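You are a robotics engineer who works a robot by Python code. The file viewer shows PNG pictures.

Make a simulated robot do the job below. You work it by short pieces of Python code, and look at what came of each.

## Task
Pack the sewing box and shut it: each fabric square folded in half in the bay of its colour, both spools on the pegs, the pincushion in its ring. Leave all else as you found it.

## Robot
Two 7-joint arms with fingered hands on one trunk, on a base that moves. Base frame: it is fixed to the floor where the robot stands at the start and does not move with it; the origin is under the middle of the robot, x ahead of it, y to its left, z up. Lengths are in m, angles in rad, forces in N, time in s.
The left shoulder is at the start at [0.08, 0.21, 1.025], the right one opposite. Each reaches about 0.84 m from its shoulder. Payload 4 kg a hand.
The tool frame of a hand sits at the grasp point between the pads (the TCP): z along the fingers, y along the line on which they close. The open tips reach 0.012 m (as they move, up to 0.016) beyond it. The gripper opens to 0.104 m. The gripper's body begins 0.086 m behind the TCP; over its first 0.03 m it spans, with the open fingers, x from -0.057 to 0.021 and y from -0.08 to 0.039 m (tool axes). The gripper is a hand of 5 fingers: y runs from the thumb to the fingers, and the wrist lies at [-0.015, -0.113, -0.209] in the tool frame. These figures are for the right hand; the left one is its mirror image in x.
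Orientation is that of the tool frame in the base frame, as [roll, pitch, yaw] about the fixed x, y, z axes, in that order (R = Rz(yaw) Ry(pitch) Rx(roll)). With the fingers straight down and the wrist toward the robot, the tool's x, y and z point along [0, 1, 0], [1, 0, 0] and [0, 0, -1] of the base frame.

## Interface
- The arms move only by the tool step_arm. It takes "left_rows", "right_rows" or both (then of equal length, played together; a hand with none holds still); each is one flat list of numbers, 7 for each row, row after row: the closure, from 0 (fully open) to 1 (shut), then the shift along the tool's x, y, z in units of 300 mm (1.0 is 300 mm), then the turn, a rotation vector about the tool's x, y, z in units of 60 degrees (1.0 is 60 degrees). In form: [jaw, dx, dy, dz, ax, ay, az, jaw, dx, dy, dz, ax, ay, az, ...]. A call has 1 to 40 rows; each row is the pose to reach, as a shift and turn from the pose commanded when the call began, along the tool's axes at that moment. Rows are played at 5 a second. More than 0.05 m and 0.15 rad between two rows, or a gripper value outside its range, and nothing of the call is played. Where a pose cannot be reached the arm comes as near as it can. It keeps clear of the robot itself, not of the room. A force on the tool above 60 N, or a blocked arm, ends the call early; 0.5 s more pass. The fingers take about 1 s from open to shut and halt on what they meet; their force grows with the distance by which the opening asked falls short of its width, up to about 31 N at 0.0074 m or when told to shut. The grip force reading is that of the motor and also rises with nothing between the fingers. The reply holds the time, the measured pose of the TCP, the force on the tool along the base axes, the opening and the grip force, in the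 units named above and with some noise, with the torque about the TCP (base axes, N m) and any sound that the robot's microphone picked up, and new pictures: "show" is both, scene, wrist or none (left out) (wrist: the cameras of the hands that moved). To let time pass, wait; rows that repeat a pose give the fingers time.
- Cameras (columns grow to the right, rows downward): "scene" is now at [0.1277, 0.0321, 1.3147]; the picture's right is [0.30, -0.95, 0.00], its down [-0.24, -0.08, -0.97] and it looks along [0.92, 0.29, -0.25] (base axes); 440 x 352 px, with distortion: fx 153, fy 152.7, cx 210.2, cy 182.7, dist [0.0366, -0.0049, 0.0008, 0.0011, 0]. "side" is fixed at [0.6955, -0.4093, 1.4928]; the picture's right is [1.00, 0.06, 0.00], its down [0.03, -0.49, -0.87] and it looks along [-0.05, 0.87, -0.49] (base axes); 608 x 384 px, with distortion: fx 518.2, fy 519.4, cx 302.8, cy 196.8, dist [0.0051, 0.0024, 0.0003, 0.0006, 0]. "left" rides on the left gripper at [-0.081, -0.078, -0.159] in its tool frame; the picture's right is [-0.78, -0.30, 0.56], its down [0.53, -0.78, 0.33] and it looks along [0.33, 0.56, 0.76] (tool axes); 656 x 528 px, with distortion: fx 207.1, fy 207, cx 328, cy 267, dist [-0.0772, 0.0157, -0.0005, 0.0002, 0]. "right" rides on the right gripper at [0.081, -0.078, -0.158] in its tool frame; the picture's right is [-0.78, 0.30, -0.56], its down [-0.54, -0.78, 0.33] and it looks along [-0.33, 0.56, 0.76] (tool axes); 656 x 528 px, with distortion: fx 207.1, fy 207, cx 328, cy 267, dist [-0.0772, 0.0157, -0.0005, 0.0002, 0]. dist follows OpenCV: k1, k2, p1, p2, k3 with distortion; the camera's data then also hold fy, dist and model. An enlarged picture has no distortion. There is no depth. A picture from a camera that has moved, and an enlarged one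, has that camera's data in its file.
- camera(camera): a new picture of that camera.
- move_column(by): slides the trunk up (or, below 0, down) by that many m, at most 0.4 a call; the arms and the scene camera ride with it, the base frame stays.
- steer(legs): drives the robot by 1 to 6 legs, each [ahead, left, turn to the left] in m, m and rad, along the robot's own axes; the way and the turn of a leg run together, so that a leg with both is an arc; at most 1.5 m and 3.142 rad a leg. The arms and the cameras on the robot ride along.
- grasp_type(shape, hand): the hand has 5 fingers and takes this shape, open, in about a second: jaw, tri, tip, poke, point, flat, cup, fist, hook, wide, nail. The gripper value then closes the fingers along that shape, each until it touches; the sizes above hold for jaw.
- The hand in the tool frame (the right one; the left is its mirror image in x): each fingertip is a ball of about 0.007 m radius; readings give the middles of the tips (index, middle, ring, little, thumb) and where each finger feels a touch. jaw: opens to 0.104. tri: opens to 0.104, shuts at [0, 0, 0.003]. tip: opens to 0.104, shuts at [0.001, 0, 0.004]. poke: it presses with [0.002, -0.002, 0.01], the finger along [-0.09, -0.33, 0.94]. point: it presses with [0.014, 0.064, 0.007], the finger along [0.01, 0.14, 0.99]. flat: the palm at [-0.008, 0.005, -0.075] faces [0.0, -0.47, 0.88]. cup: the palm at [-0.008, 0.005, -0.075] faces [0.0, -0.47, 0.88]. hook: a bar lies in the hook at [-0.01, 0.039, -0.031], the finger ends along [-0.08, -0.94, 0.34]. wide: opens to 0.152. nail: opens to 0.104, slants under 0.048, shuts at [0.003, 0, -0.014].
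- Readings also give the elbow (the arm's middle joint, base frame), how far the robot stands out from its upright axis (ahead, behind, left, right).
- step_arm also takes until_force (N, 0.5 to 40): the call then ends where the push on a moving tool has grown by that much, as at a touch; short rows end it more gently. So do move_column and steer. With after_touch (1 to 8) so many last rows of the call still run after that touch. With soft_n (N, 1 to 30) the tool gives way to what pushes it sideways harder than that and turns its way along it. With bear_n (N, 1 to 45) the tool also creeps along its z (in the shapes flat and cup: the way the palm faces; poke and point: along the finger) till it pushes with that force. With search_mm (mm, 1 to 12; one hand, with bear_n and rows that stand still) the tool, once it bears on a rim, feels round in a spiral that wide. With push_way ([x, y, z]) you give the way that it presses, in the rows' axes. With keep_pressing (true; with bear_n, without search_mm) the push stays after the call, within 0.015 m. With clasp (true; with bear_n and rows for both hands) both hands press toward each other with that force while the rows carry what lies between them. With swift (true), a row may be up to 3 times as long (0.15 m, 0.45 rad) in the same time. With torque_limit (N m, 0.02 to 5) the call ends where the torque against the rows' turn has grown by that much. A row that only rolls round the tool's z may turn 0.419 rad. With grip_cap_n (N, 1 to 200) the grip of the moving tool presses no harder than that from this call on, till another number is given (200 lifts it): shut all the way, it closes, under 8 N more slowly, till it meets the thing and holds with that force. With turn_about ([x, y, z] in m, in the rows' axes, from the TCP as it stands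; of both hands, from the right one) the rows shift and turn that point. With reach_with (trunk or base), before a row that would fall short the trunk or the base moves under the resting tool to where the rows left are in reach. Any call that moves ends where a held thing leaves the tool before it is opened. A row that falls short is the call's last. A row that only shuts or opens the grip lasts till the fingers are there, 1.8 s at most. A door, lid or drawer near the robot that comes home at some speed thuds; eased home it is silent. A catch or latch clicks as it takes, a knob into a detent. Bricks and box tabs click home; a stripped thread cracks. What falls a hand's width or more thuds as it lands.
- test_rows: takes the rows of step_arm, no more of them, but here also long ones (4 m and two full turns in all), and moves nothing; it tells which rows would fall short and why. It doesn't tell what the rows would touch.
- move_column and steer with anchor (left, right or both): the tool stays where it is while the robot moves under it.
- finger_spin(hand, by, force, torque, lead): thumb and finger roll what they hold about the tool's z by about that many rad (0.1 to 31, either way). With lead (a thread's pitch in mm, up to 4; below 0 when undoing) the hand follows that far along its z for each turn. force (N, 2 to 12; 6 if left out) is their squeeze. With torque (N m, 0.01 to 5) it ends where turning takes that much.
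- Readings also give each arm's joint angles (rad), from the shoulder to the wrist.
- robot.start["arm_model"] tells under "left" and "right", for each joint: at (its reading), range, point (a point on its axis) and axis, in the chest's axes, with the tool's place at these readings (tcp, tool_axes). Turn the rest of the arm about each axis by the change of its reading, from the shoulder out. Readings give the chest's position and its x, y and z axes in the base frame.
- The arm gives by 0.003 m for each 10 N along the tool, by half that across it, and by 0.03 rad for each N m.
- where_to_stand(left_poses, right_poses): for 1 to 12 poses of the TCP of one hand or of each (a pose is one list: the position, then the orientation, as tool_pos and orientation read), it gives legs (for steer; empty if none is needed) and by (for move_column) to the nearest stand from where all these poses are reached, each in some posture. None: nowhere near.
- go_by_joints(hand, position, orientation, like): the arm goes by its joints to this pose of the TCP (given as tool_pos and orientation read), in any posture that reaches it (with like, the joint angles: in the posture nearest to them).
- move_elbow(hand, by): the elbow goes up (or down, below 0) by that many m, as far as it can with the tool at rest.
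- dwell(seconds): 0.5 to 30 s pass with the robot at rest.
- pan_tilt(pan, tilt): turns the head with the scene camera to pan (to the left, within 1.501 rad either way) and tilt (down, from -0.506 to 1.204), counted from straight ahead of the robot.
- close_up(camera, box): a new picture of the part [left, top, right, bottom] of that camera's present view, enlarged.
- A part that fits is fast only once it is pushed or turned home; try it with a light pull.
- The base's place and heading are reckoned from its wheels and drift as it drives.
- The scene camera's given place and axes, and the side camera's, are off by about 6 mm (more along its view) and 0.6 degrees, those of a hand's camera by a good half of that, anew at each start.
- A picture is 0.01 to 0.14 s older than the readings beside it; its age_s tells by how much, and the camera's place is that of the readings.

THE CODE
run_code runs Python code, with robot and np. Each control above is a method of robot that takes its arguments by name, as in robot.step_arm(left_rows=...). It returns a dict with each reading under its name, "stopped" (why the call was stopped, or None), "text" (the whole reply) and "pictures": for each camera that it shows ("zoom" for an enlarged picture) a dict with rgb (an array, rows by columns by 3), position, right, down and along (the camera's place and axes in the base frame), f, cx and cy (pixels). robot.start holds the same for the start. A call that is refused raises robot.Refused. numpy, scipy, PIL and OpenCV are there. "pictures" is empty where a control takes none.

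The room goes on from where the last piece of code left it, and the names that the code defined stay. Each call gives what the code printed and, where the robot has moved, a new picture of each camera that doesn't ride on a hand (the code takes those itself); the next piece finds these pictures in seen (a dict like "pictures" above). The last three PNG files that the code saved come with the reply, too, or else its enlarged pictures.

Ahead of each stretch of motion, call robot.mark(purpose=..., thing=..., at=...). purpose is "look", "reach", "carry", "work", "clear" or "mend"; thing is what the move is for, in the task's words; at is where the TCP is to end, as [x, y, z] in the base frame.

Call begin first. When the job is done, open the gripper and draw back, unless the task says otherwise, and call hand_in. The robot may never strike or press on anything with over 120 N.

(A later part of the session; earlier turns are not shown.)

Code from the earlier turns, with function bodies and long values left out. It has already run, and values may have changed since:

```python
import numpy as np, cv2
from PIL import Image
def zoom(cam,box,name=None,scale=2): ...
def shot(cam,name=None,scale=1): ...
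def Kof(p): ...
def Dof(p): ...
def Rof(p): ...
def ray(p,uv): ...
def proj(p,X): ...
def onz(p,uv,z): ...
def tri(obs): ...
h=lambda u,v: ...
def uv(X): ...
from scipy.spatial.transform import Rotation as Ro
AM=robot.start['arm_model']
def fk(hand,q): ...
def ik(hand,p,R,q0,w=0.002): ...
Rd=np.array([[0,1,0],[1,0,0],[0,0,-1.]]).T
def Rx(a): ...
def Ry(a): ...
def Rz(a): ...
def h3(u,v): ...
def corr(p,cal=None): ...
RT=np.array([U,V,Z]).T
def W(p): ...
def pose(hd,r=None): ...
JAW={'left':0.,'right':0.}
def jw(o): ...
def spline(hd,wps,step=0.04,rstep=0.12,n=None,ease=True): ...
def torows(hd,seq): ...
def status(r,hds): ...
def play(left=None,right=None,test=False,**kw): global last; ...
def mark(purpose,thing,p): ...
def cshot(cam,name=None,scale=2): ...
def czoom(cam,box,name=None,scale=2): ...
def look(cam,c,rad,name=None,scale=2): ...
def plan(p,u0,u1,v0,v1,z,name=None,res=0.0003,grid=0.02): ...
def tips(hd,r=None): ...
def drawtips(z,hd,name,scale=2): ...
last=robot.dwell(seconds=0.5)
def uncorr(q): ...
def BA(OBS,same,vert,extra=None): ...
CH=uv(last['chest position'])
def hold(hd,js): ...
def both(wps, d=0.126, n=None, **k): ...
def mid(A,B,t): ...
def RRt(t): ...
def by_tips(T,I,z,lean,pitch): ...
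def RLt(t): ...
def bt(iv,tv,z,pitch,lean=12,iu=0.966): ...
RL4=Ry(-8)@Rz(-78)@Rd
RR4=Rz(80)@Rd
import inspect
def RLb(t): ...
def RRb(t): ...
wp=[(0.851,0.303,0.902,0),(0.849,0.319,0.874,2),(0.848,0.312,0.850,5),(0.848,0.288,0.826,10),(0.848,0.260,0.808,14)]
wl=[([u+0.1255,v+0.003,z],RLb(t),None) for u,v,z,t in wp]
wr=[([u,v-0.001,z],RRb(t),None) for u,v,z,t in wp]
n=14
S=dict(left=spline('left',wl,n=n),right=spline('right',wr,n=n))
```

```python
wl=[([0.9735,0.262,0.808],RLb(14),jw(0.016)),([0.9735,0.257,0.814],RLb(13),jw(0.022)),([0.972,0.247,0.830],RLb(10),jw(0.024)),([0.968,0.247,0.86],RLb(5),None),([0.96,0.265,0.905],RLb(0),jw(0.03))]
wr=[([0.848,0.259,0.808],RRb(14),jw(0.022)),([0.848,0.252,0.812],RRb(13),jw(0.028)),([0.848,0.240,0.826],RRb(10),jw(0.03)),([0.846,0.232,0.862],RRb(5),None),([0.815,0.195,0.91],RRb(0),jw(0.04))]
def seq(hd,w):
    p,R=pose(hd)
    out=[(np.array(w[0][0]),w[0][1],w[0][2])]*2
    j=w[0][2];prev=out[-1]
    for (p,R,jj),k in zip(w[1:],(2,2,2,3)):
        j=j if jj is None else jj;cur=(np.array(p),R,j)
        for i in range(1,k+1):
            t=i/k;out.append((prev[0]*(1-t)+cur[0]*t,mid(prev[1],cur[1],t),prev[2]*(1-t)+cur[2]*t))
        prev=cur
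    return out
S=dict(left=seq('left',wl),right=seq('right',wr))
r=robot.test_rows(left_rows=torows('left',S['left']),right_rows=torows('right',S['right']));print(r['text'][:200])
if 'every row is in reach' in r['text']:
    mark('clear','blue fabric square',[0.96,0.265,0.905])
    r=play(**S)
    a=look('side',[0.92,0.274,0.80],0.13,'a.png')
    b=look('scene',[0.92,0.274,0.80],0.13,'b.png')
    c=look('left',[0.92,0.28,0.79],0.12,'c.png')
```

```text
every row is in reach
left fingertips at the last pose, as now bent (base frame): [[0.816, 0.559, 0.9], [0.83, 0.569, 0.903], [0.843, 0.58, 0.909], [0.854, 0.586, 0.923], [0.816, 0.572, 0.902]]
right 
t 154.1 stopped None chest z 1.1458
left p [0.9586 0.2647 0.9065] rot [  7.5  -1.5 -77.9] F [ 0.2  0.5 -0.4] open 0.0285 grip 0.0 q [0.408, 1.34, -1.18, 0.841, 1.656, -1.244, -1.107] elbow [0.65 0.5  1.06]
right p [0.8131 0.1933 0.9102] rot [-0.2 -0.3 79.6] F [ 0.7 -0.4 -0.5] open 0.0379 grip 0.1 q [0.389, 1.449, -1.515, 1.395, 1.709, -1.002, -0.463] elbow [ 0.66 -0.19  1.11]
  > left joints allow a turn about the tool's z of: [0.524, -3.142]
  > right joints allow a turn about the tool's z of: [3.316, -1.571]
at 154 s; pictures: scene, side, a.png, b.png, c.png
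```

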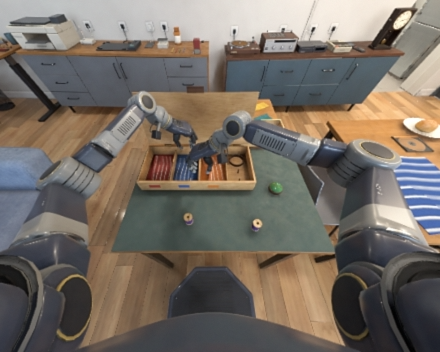

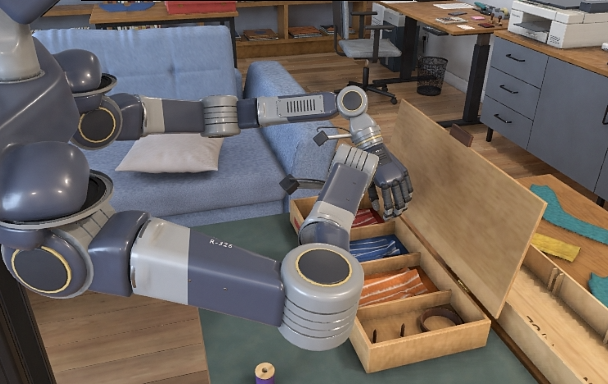

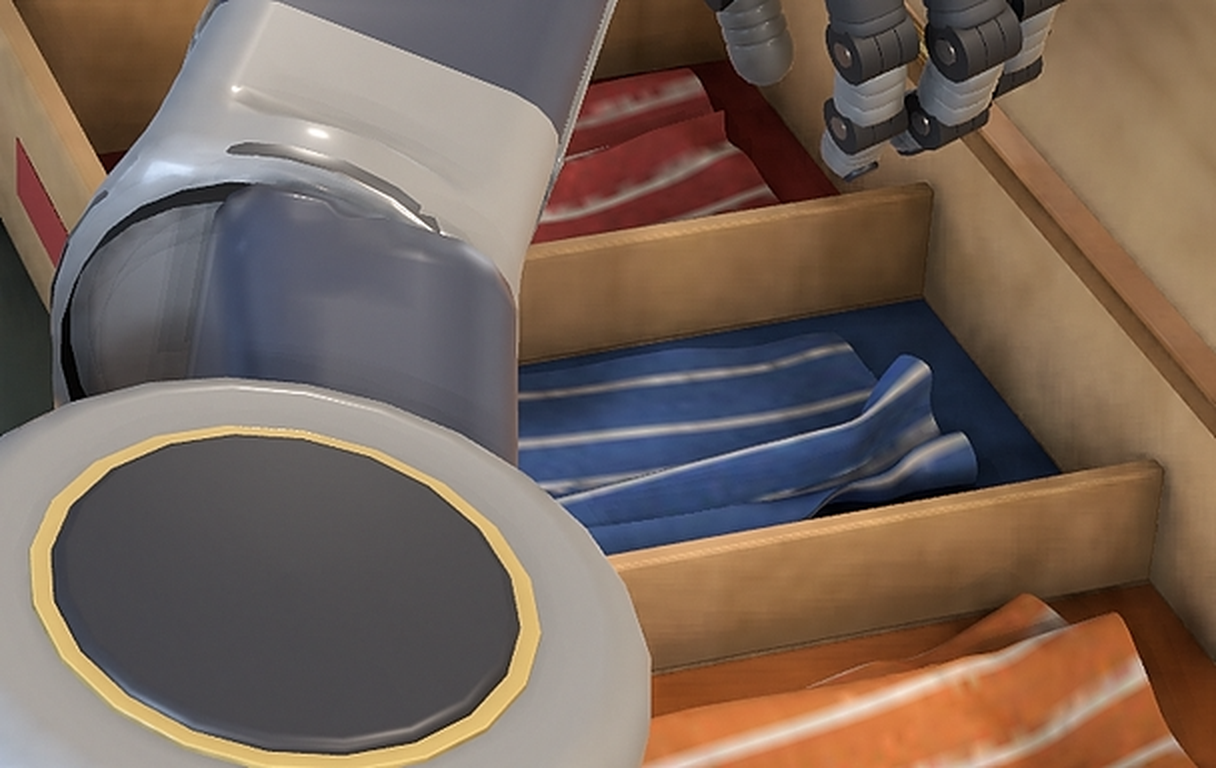

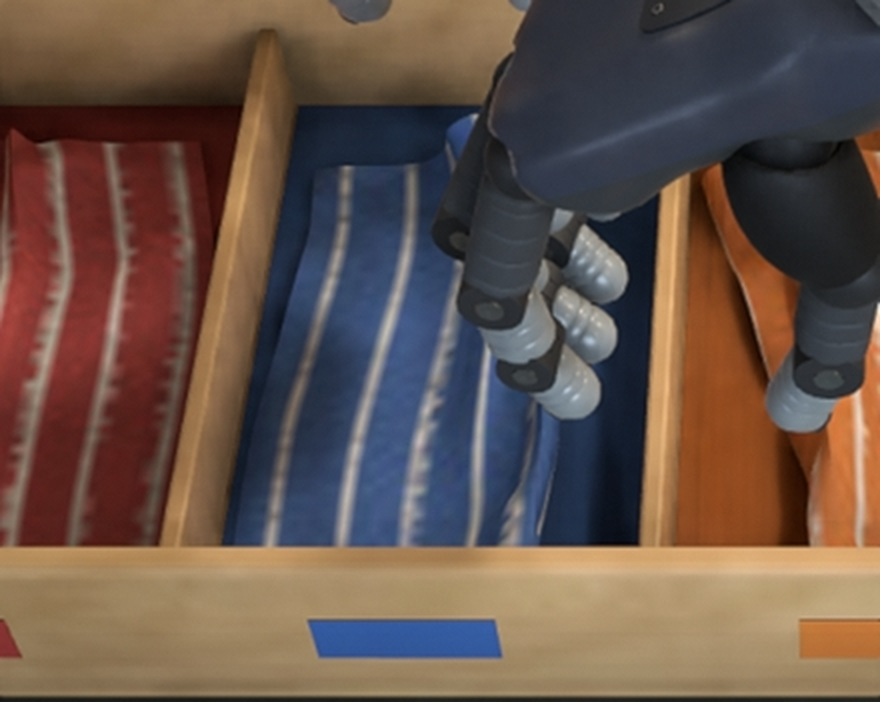

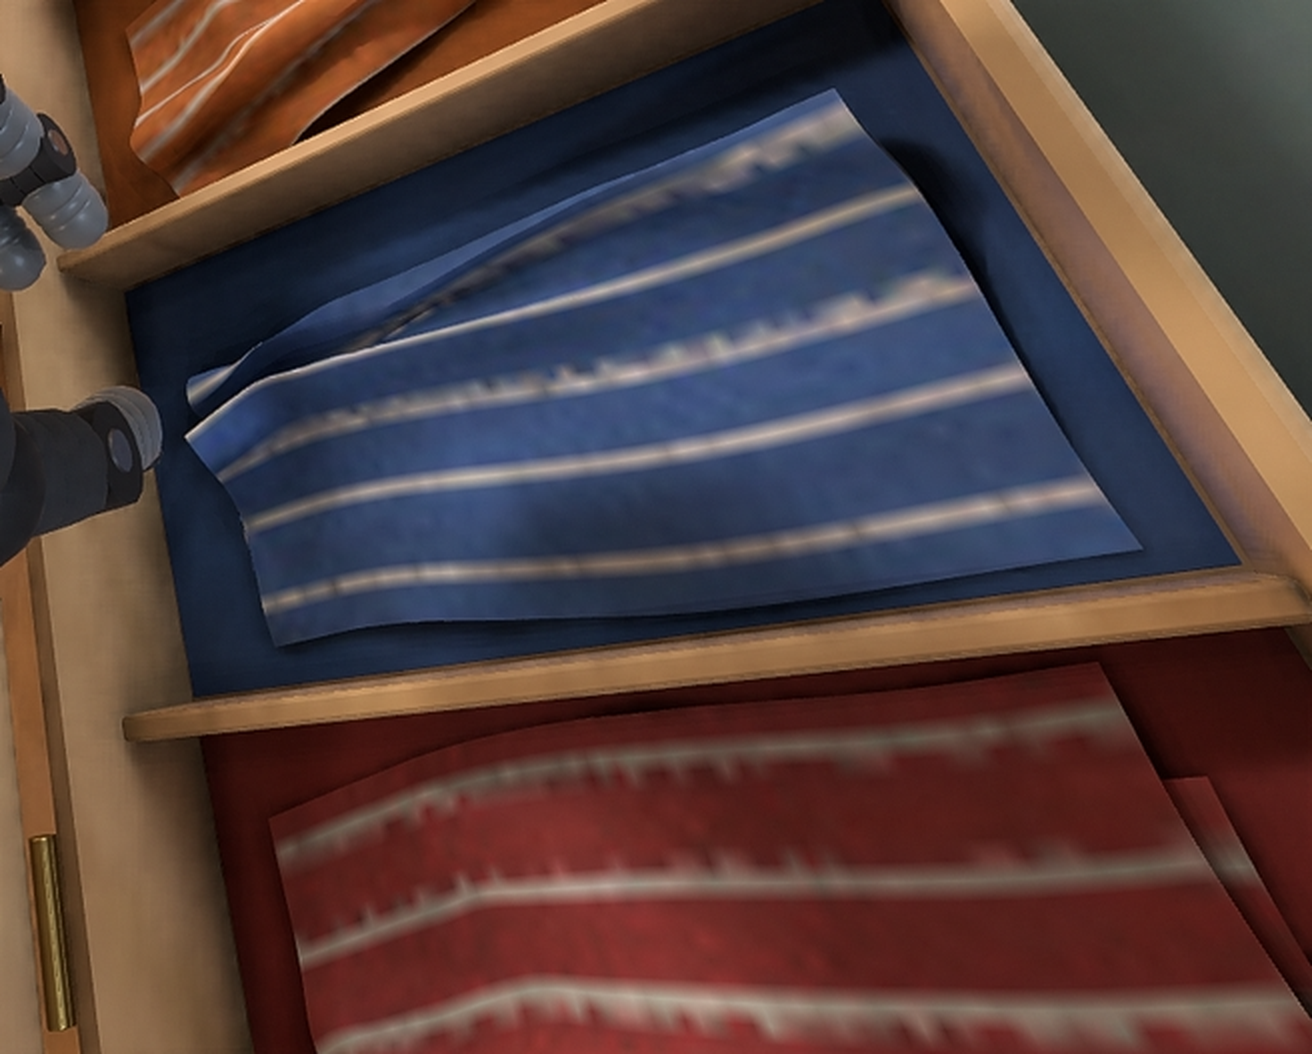

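```python
def gam(name,g=0.6):
    im=np.array(Image.open(name).convert('RGB')).astype(float)/255
    Image.fromarray((im**g*255).astype('u1')).save(name)
pl=look('left',[0.92,0.28,0.79],0.11,None)
plan(pl,0.81,1.035,0.205,0.345,0.790,'a.png',res=0.00022);gam('a.png')
pr=look('right',[0.91,0.28,0.79],0.12,'b.png');gam('b.png')
ps=look('side',[0.98,0.27,0.80],0.05,'c.png');gam('c.png')
```

```text
at 154 s; pictures: a.png, b.png, c.png
```

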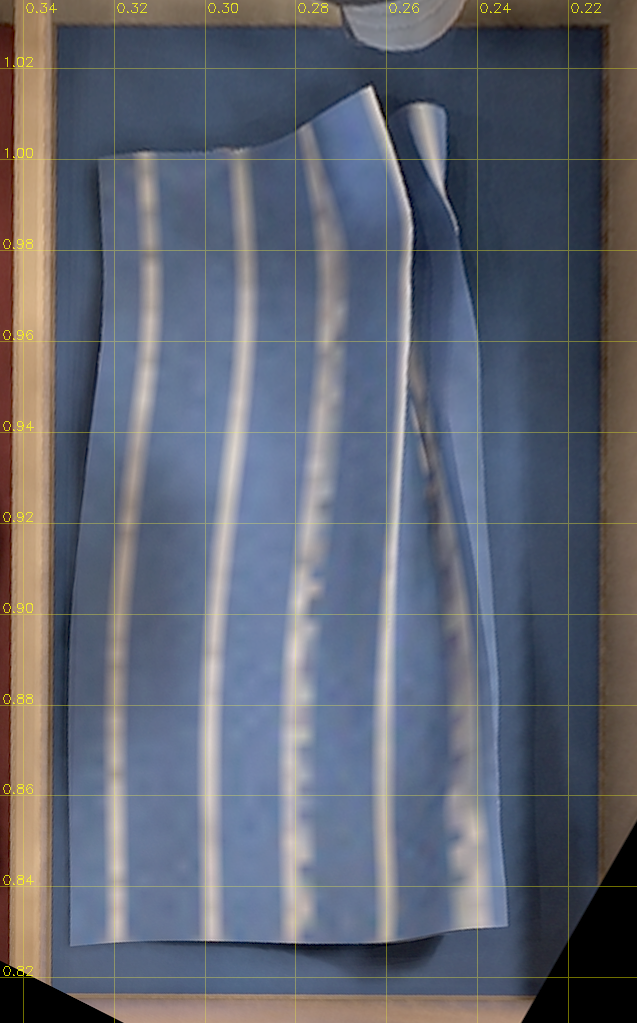

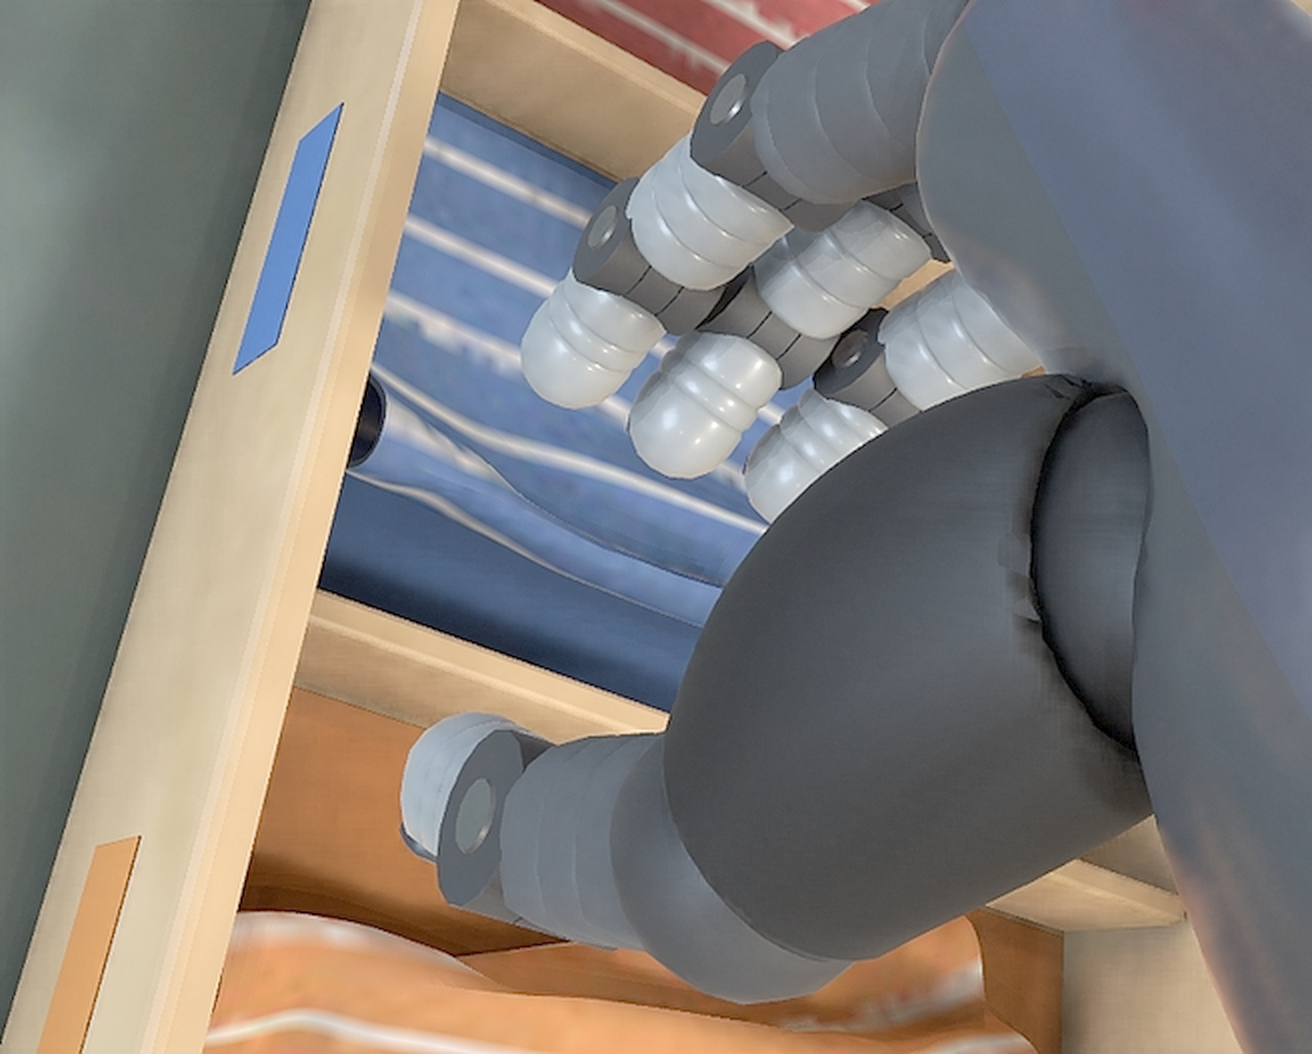

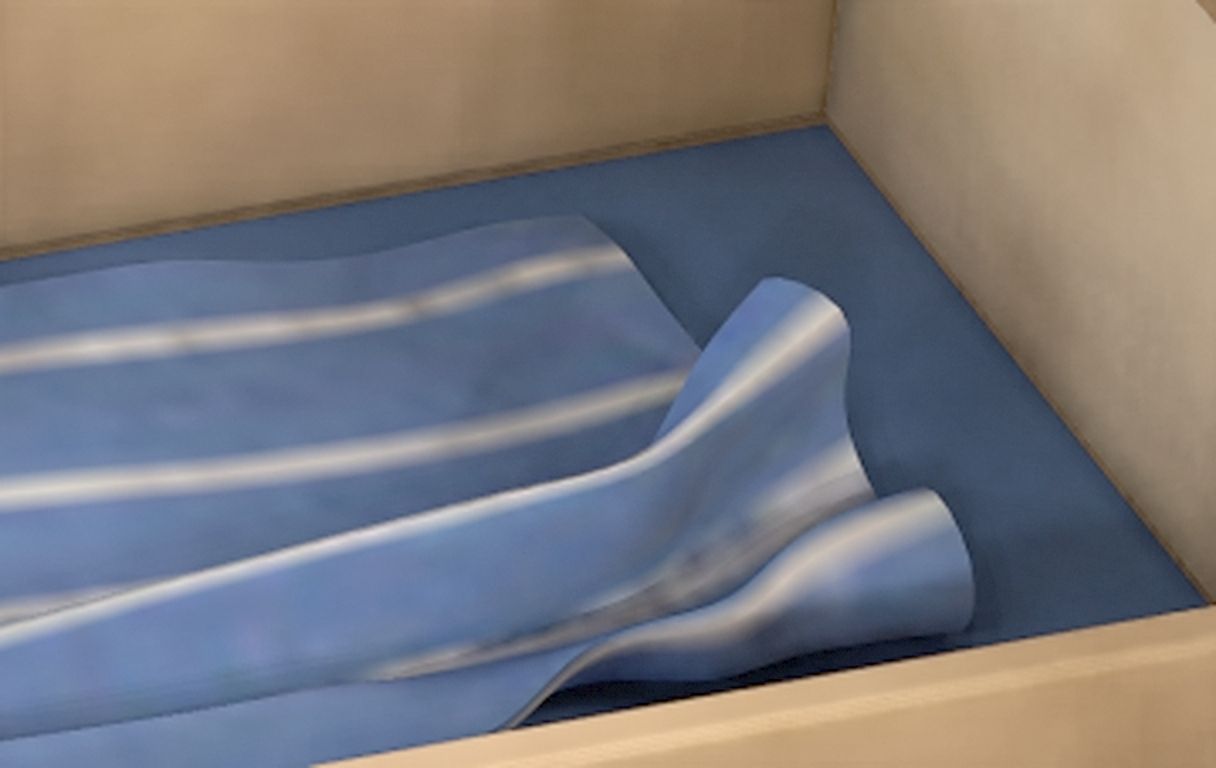

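```python
def pp(u,v,z=0.79):return proj(pl,[W([u,v,z])])[0]
for nm,a_,b_ in (('crest1',pp(1.0155,0.2635),h(832,298)),('crest2',pp(1.0122,0.2535),h(915,490)),('hem corner',pp(1.0005,0.3235),h(583,216)),('knee',pp(0.985,0.2555),h(640,458))):
    X=tri([(pl,a_),(ps,b_)]) if tri.__code__.co_argcount==1 else tri(pl,a_,ps,b_)
    print(nm,X, uv(X[0] if isinstance(X,tuple) else X))
s=look('scene',[0.95,0.29,0.79],0.07,'a.png');gam('a.png')
l2=look('left',[0.99,0.29,0.79],0.045,'b.png');gam('b.png')
l3=look('left',[0.85,0.29,0.79],0.05,'c.png');gam('c.png')
```

```text
crest1 (array([0.8541, 0.5837, 0.8156]), [0.1, 0.1]) [0.9988 0.2695 0.8156]
crest2 (array([0.8626, 0.5734, 0.8023]), [0.8, 0.8]) [1.0034 0.257  0.8023]
hem corner (array([0.838 , 0.6353, 0.7894]), [0.2, 0.2]) [1.0006 0.3235 0.7894]
knee (array([0.8354, 0.5673, 0.8083]), [0.5, 0.5]) [0.9757 0.2602 0.8083]
at 154 s; pictures: a.png, b.png, c.png
```

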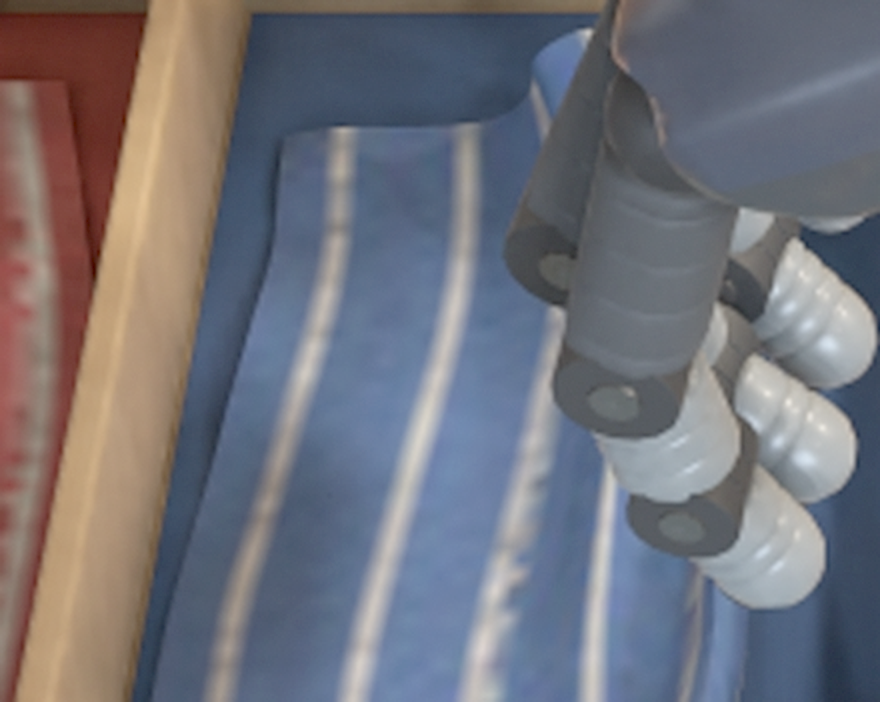

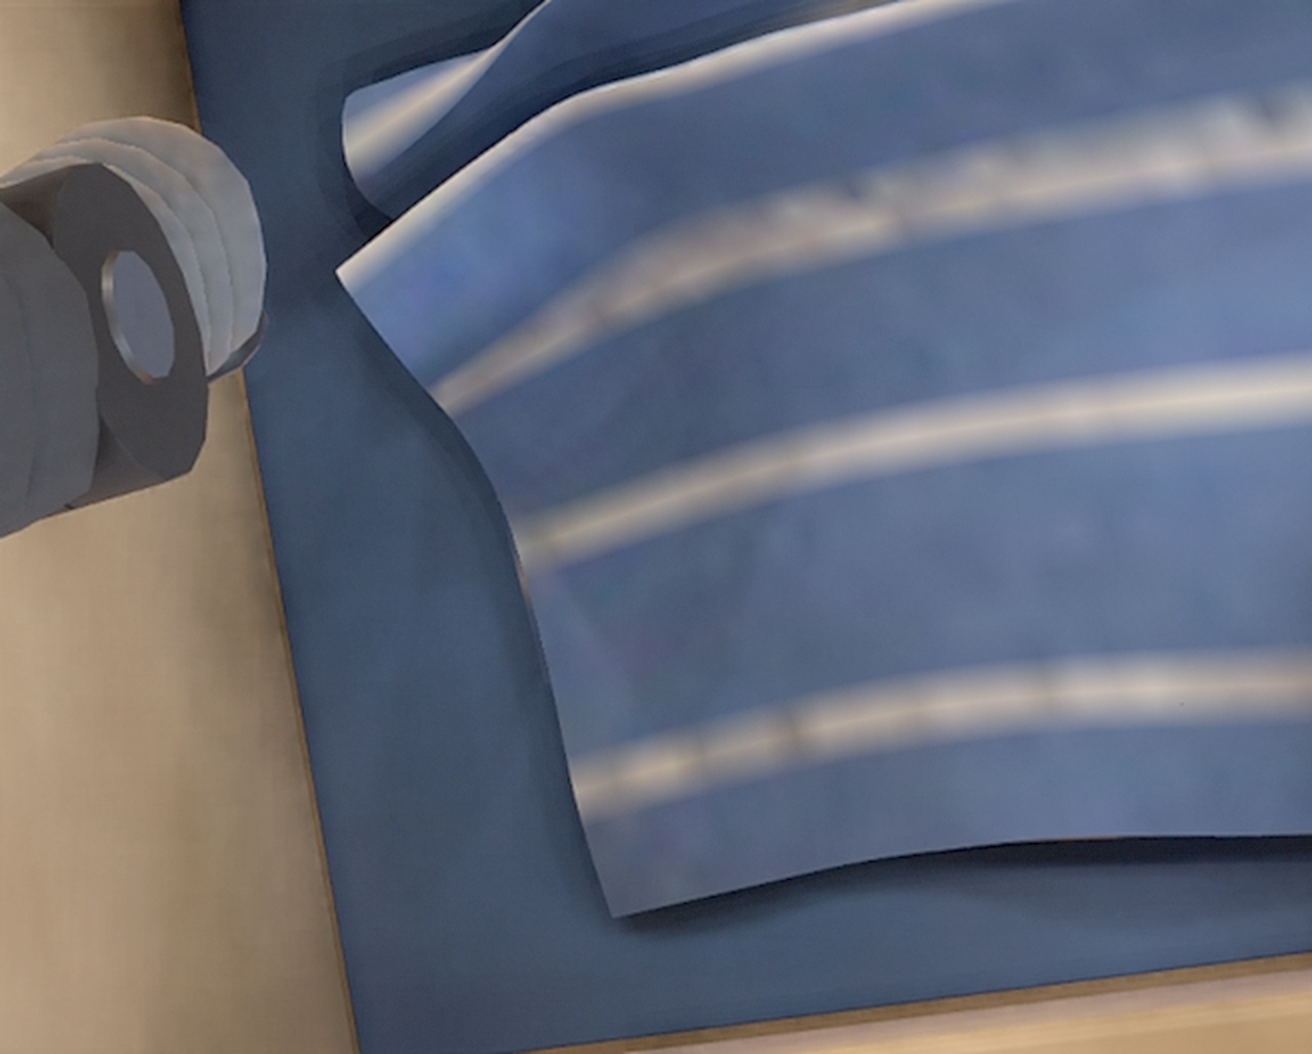

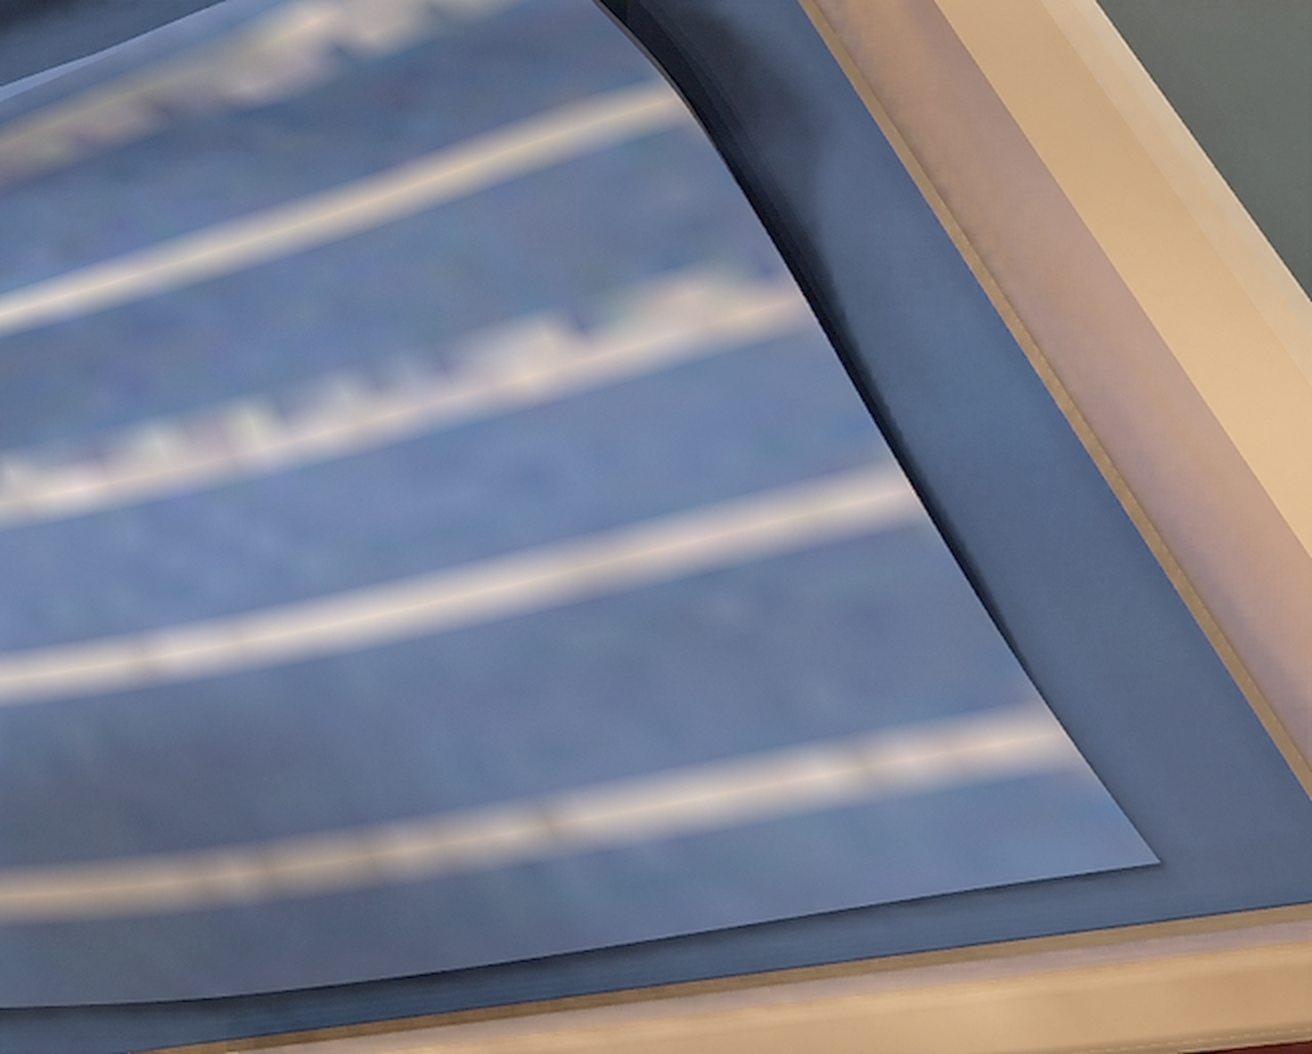

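```python
for hd in ('left','right'):
    p,R=pose(hd);print(hd,np.round((np.array(tips(hd))-p)@R,4))
print([k for k in last.keys()])
print(last['text'])
```

```text
left [[-0.0058  0.0226  0.0043]
 [ 0.0109  0.0221  0.0041]
 [ 0.0282  0.0213 -0.0004]
 [ 0.0433  0.0238 -0.0119]
 [ 0.0002 -0.0222  0.0025]]
right [[ 0.0056  0.0274  0.0036]
 [-0.0117  0.0271  0.0041]
 [-0.0278  0.0282  0.0008]
 [-0.0432  0.0287 -0.0118]
 [ 0.     -0.0265  0.0036]]
['stopped', 'text', 'time', 'left_tool_pos', 'left_orientation', 'left_force', 'left_moment', 'left_opening', 'left_gripper_force', 'left_shape', 'left_fingertips', 'left_joint angles', 'left_elbow', 'right_tool_pos', 'right_orientation', 'right_force', 'right_moment', 'right_opening', 'right_gripper_force', 'right_shape', 'right_fingertips', 'right_joint angles', 'right_elbow', "left joints allow a turn about the tool's z of", "right joints allow a turn about the tool's z of", 'trunk travel left (down, up)', 'robot x, y, heading', 'stands out', 'chest position', 'chest axes', 'head pan, tilt', 'pictures']
time: 154.1
left_tool_pos: [0.8177, 0.5659, 0.9065]
left_orientation: [3.115, -0.131, 0.551]
left_force: [0.0, 0.5, -0.4]
left_moment: [-0.02, 0.02, 0.0]
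left_opening: 0.0285
left_gripper_force: 0.0
left_shape: jaw
left_fingertips: [[-0.0058, 0.0226, 0.0043], [0.0109, 0.0221, 0.0041], [0.0282, 0.0213, -0.0004], [0.0433, 0.0238, -0.0119], [0.0002, -0.0222, 0.0025]]
left_joint angles: [0.408, 1.34, -1.18, 0.841, 1.656, -1.244, -1.107]
left_elbow: [0.4475, 0.6836, 1.0644]
right_tool_pos: [0.7039, 0.4506, 0.9102]
right_orientation: [3.136, 0.004, -2.988]
right_force: [0.8, -0.1, -0.5]
right_moment: [0.01, 0.03, 0.0]
right_opening: 0.0379
right_gripper_force: 0.1
right_shape: jaw
right_fingertips: [[0.0056, 0.0274, 0.0036], [-0.0117, 0.0271, 0.0041], [-0.0278, 0.0282, 0.0008], [-0.0432, 0.0287, -0.0118], [0.0, -0.0265, 0.0036]]
right_joint angles: [0.389, 1.449, -1.515, 1.395, 1.709, -1.002, -0.463]
right_elbow: [0.6834, 0.0421, 1.1121]
left joints allow a turn about the tool's z of: [0.524, -3.142]
right joints allow a turn about the tool's z of: [3.316, -1.571]
trunk travel left (down, up): [-0.519, 0.321]
robot x, y, heading: [0.241, 0.2482, 0.344]
stands out: [0.708, 0.27, 0.415, 0.408]
chest position: [0.2457, 0.2483, 1.1458]
chest axes: [[0.9419, 0.3358, -0.0033], [-0.3358, 0.9419, -0.0002], [0.003, 0.0013, 1.0]]
head pan, tilt: [-0.002, 0.948]
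at 154 s; pictures: none, as the robot has not moved
```

```python
def bs(tv,iv,z,gap,lean=6,yaw=-86,tu=0.973):
    # thumb tip middle at (tu,tv,z); index tip 'gap' higher, at v=iv
    y=tv-iv;best=None
    for ls in (1,-1):
        for pit in np.arange(-20,20,0.1):
            R=Rz(yaw)@Rx(ls*lean)@Rd@Rx(pit)
            if (R@[1,0,0])[2]<0:continue
            T=R@[0,-y/2,0.003];I=R@[-0.006,y/2,0.004];e=abs(I[2]-T[2]-gap)
            if best is None or e<best[0]:best=(e,R,T,pit)
    e,R,T,pit=best;return np.array([tu,tv,z])-T,R,jw(y-0.0158)
for iv,g in ((0.279,0.002),(0.26,0.0035),(0.238,0.0035)):
    p,R,j=bs(0.303,iv,0.795,g);y=0.303-iv
    print(p,Ro.from_matrix(R@Rd.T).as_euler('xyz',degrees=True).round(1),j)
    print((np.array([[-0.006,y/2,0.004],[0.011,y/2,0.004],[0.028,y/2,0],[0.043,y/2,-0.012],[0,-y/2,0.003]])@R.T+p).round(4))
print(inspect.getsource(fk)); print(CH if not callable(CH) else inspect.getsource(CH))
print(np.array(AM['right']['range']).round(2))
```

```text
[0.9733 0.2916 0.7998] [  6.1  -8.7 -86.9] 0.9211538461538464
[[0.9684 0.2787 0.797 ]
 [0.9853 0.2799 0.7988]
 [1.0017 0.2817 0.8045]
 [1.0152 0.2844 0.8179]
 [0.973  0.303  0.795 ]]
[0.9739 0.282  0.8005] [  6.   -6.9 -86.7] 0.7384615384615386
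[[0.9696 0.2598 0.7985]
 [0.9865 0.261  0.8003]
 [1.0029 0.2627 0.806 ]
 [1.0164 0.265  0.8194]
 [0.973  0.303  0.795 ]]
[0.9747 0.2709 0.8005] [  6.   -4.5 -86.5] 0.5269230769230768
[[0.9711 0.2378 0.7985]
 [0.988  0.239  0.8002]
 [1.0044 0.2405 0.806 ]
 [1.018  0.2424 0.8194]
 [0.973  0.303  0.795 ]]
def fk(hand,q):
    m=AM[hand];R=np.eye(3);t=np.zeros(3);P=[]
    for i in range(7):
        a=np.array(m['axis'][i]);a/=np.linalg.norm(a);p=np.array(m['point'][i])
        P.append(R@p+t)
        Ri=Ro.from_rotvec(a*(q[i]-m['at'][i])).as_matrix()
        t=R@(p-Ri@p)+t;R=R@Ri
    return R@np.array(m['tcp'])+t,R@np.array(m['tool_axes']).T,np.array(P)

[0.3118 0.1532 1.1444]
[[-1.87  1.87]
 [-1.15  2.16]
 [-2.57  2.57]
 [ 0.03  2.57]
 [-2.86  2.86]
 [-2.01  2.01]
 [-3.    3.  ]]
at 154 s; pictures: none, as the robot has not moved
```

```python
def qik(hd,p,R,q0=None):
    A=np.array(last['chest axes']).T;c=np.array(last['chest position'])
    q0=np.array(last[hd+'_joint angles']) if q0 is None else q0
    q,e=ik(hd,A.T@(W(p)-c),A.T@RT@R,q0);el=uv(A@fk(hd,q)[2][3]+c)
    return q,e,el
print(qik('right',*pose('right')))
for yaw in (40,60,80,100):
    for nm,p in (('spR',[0.6306,-0.019,0.812]),('above',[0.6306,-0.019,0.88]),('peg1',[0.8443,0.0208,0.817]),('peg1 hi',[0.8443,0.0208,0.88])):
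        q,e,el=qik('right',p,Rz(yaw)@Rd);print(yaw,nm,q.round(2),round(e,4),el.round(2))
for yaw in (-40,-60,-80,-100):
    for nm,p in (('spL',[0.6554,0.243,0.812]),('above',[0.6554,0.243,0.88]),('peg2',[0.9002,0.0205,0.817]),('peg2 hi',[0.9002,0.0205,0.88]),('peg1 hi',[0.8443,0.0205,0.88])):
        q,e,el=qik('left',p,Rz(yaw)@Rd);print(yaw,nm,q.round(2),round(e,4),el.round(2))
s1=look('side',[0.6306,-0.019,0.81],0.04,'a.png')
s2=look('scene',[0.6306,-0.019,0.80],0.05,'b.png')
s3=look('side',[0.92,0.02,0.80],0.10,'c.png')
```

```text
(array([ 0.3825,  1.4476, -1.5178,  1.3859,  1.7075, -1.0013, -0.4607]), np.float64(3.05674029992771e-07), array([ 0.6622, -0.1856,  1.1072]))
40 spR [ 1.63  1.15 -2.11  2.3   0.8  -0.86  0.17] 0.0001 [ 0.36 -0.33  1.03]
40 above [ 1.56  1.28 -1.82  2.41  1.06 -1.    0.23] 0.0001 [ 0.38 -0.35  1.06]
40 peg1 [ 0.86  1.24 -1.68  1.58  1.18 -0.83  0.09] 0.0001 [ 0.56 -0.28  1.05]
40 peg1 hi [ 0.86  1.39 -1.61  1.65  1.31 -0.91  0.13] 0.0 [ 0.57 -0.29  1.09]
60 spR [ 1.46  1.39 -2.09  2.19  1.3  -0.64 -0.31] 0.0001 [ 0.41 -0.35  1.1 ]
60 above [ 1.49  1.48 -1.82  2.28  1.51 -0.82 -0.3 ] 0.0001 [ 0.4  -0.36  1.12]
60 peg1 [ 0.82  1.28 -1.67  1.43  1.61 -0.85 -0.53] 0.0 [ 0.58 -0.28  1.06]
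60 peg1 hi [ 0.83  1.39 -1.58  1.5   1.66 -0.96 -0.46] 0.0 [ 0.58 -0.29  1.09]
80 spR [ 1.38  1.38 -2.    2.06  1.68 -0.81 -0.87] 0.0 [ 0.43 -0.35  1.1 ]
80 above [ 1.41  1.41 -1.74  2.15  1.77 -1.02 -0.77] 0.0 [ 0.42 -0.35  1.1 ]
80 peg1 [ 0.74  1.23 -1.55  1.25  1.79 -1.1  -1.02] 0.0 [ 0.59 -0.26  1.05]
80 peg1 hi [ 0.74  1.34 -1.48  1.31  1.83 -1.18 -0.93] 0.0 [ 0.6  -0.27  1.08]
100 spR [ 1.28  1.3  -1.89  1.93  1.81 -1.08 -1.22] 0.0 [ 0.46 -0.34  1.07]
100 above [ 1.29  1.34 -1.66  2.01  1.89 -1.26 -1.09] 0.0 [ 0.46 -0.34  1.08]
100 peg1 [ 0.6   1.24 -1.47  1.04  1.87 -1.34 -1.41] 0.0 [ 0.62 -0.23  1.05]
100 peg1 hi [ 0.62  1.34 -1.41  1.1   1.91 -1.42 -1.31] 0.0 [ 0.62 -0.24  1.07]
-40 spL [ 1.33  0.71 -1.94  2.23  0.54 -1.22  0.24] 0.0001 [0.42 0.56 0.92]
-40 above [ 1.09  0.66 -1.52  2.33  0.67 -1.54  0.23] 0.0001 [0.46 0.53 0.91]
-40 peg2 [-0.09  1.16 -1.25  0.93  0.87 -0.94  0.31] 0.0001 [0.66 0.36 1.02]
-40 peg2 hi [-0.06  1.28 -1.25  1.    0.95 -1.05  0.34] 0.0001 [0.68 0.36 1.05]
-40 peg1 hi [-0.02  1.16 -1.2   1.27  0.77 -1.19  0.47] 0.0001 [0.66 0.38 1.02]
-60 spL [ 1.25  0.86 -1.84  2.13  0.93 -1.11 -0.16] 0.0001 [0.44 0.59 0.95]
-60 above [ 1.11  0.91 -1.54  2.23  1.07 -1.33 -0.06] 0.0001 [0.47 0.58 0.96]
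-60 peg2 [-0.07  1.22 -1.32  0.81  1.31 -0.87 -0.27] 0.0001 [0.67 0.36 1.04]
-60 peg2 hi [-0.05  1.33 -1.3   0.88  1.33 -0.98 -0.2 ] 0.0 [0.68 0.37 1.07]
-60 peg1 hi [ 0.04  1.24 -1.28  1.18  1.14 -1.05  0.01] 0.0001 [0.67 0.39 1.04]
-80 spL [ 1.13  1.03 -1.79  2.01  1.32 -1.05 -0.56] 0.0001 [0.48 0.61 1.  ]
-80 above [ 1.06  1.1  -1.55  2.09  1.43 -1.22 -0.44] 0.0001 [0.5  0.61 1.01]
-80 peg2 [-0.16  1.26 -1.24  0.55  1.61 -1.01 -0.89] 0.0 [0.67 0.34 1.05]
-80 peg2 hi [-0.13  1.36 -1.24  0.64  1.61 -1.1  -0.78] 0.0 [0.68 0.35 1.08]
-80 peg1 hi [ 0.01  1.3  -1.29  1.    1.5  -1.07 -0.53] 0.0 [0.68 0.39 1.06]
-100 spL [ 1.    1.08 -1.71  1.87  1.57 -1.18 -0.95] 0.0 [0.52 0.6  1.01]
-100 above [ 0.96  1.16 -1.52  1.94  1.67 -1.31 -0.83] 0.0 [0.53 0.6  1.03]
-100 peg2 [-0.39  1.36 -1.09  0.03  1.75 -1.26 -1.49] 0.0032 [0.67 0.27 1.07]
-100 peg2 hi [-0.33  1.44 -1.12  0.17  1.74 -1.34 -1.36] 0.0002 [0.68 0.28 1.1 ]
-100 peg1 hi [-0.1   1.33 -1.22  0.75  1.7  -1.26 -1.03] 0.0 [0.68 0.35 1.07]
at 154 s; pictures: a.png, b.png, c.png
```

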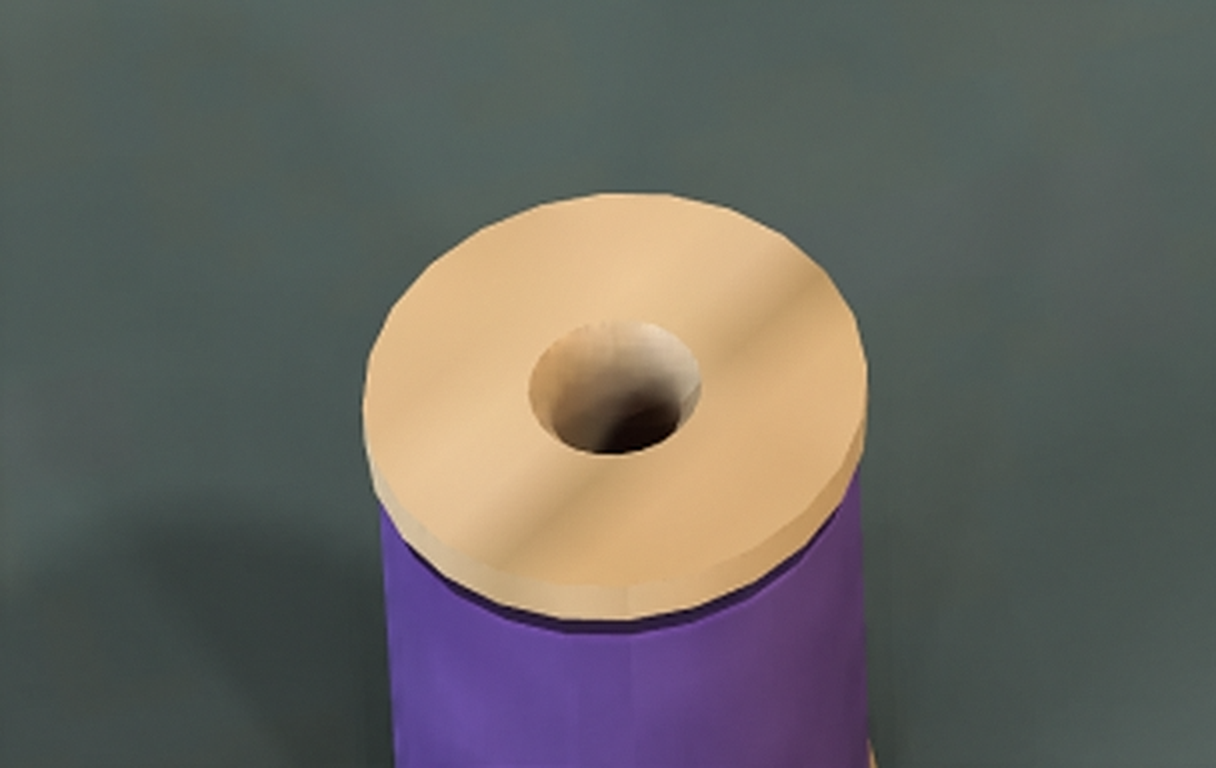

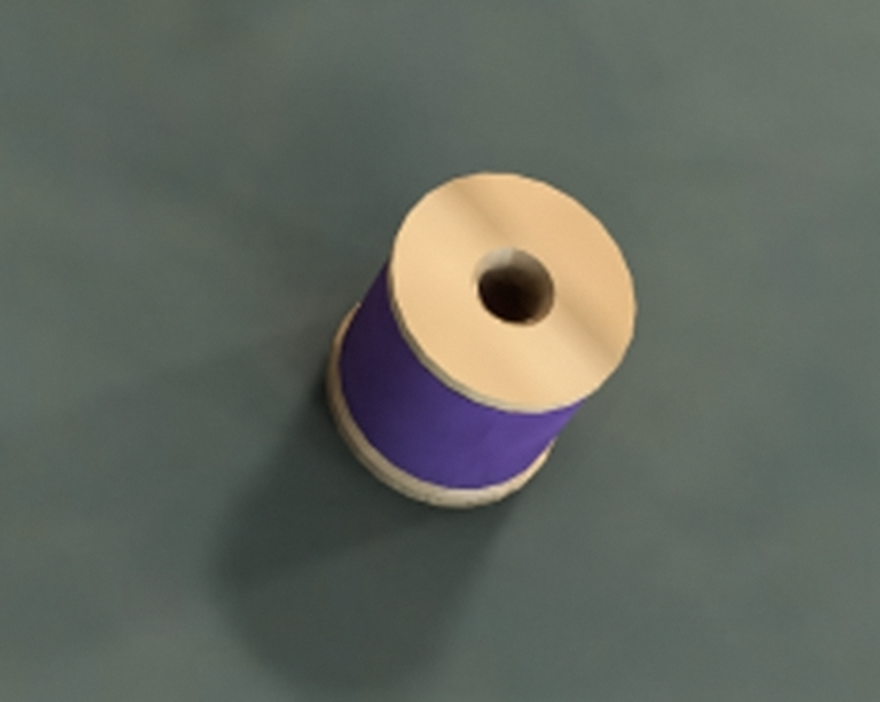

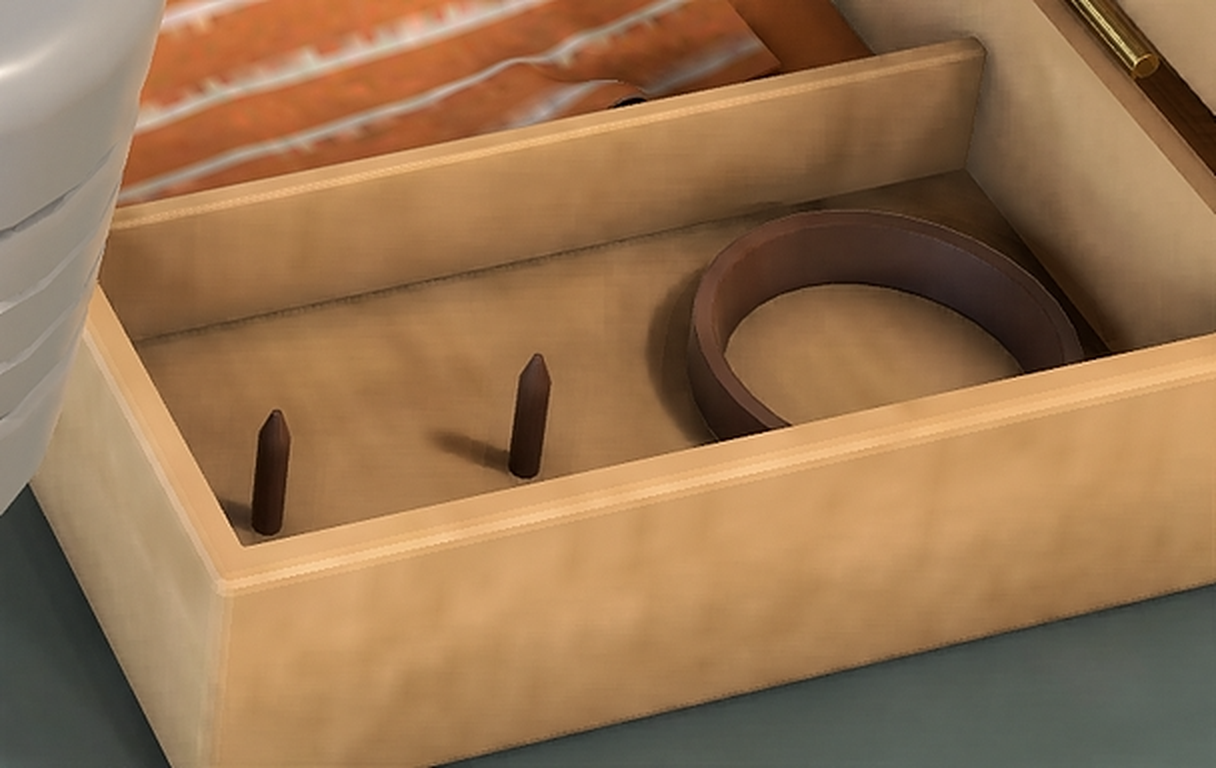

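```python
p0,R0,j0=bs(0.303,0.280,0.7985,0.002)
RS=Rz(80)@Rd
wl=[(p0+[-0.004,0.0,0.04],R0,j0),(p0,R0,j0)]
wr=[([0.70,0.06,0.905],RS,jw(0.055)),([0.634,-0.016,0.875],RS,jw(0.062))]
S=dict(left=spline('left',wl,n=11),right=spline('right',wr,n=11))
r=robot.test_rows(left_rows=torows('left',S['left']),right_rows=torows('right',S['right']));print(r['text'][:100])
if 'every row is in reach' in r['text']:
    mark('reach','blue fabric square',p0)
    r=play(**S);print(tips('left').round(4))
    a=look('side',[0.96,0.274,0.80],0.09,'a.png');gam('a.png',0.75)
    b=look('scene',[0.93,0.274,0.80],0.12,'b.png');gam('b.png',0.75)
    c=look('left',[0.96,0.28,0.79],0.08,'c.png');gam('c.png',0.75)
```

```text
every row is in reach
left fingertips at the last pose, as now bent (base frame): [[0.828, 0.574, 0.
t 156.8 stopped None chest z 1.1435
left p [0.9773 0.292  0.8013] rot [  6.   -8.6 -86.8] F [ 0.2 -0.5 -0.2] open 0.0088 grip 0.0 q [0.201, 1.267, -1.037, 0.185, 1.82, -1.337, -1.782] elbow [0.66 0.44 1.05]
right p [ 0.6351 -0.0183  0.8746] rot [ 0.  -0.1 80.2] F [-0.3 -0.4 -0.4] open 0.0619 grip 0.0 q [1.41, 1.351, -1.723, 2.133, 1.735, -1.061, -0.77] elbow [ 0.42 -0.35  1.08]
  > left joints allow a turn about the tool's z of: [0.0, -3.142]
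  > right joints allow a turn about the tool's z of: [1.222, -3.142]
[[0.9725 0.2798 0.7981]
 [0.9894 0.2814 0.8002]
 [1.0062 0.2826 0.8057]
 [1.0195 0.2832 0.8192]
 [0.9772 0.3025 0.7979]]
at 157 s; pictures: scene, side, a.png, b.png, c.png
```

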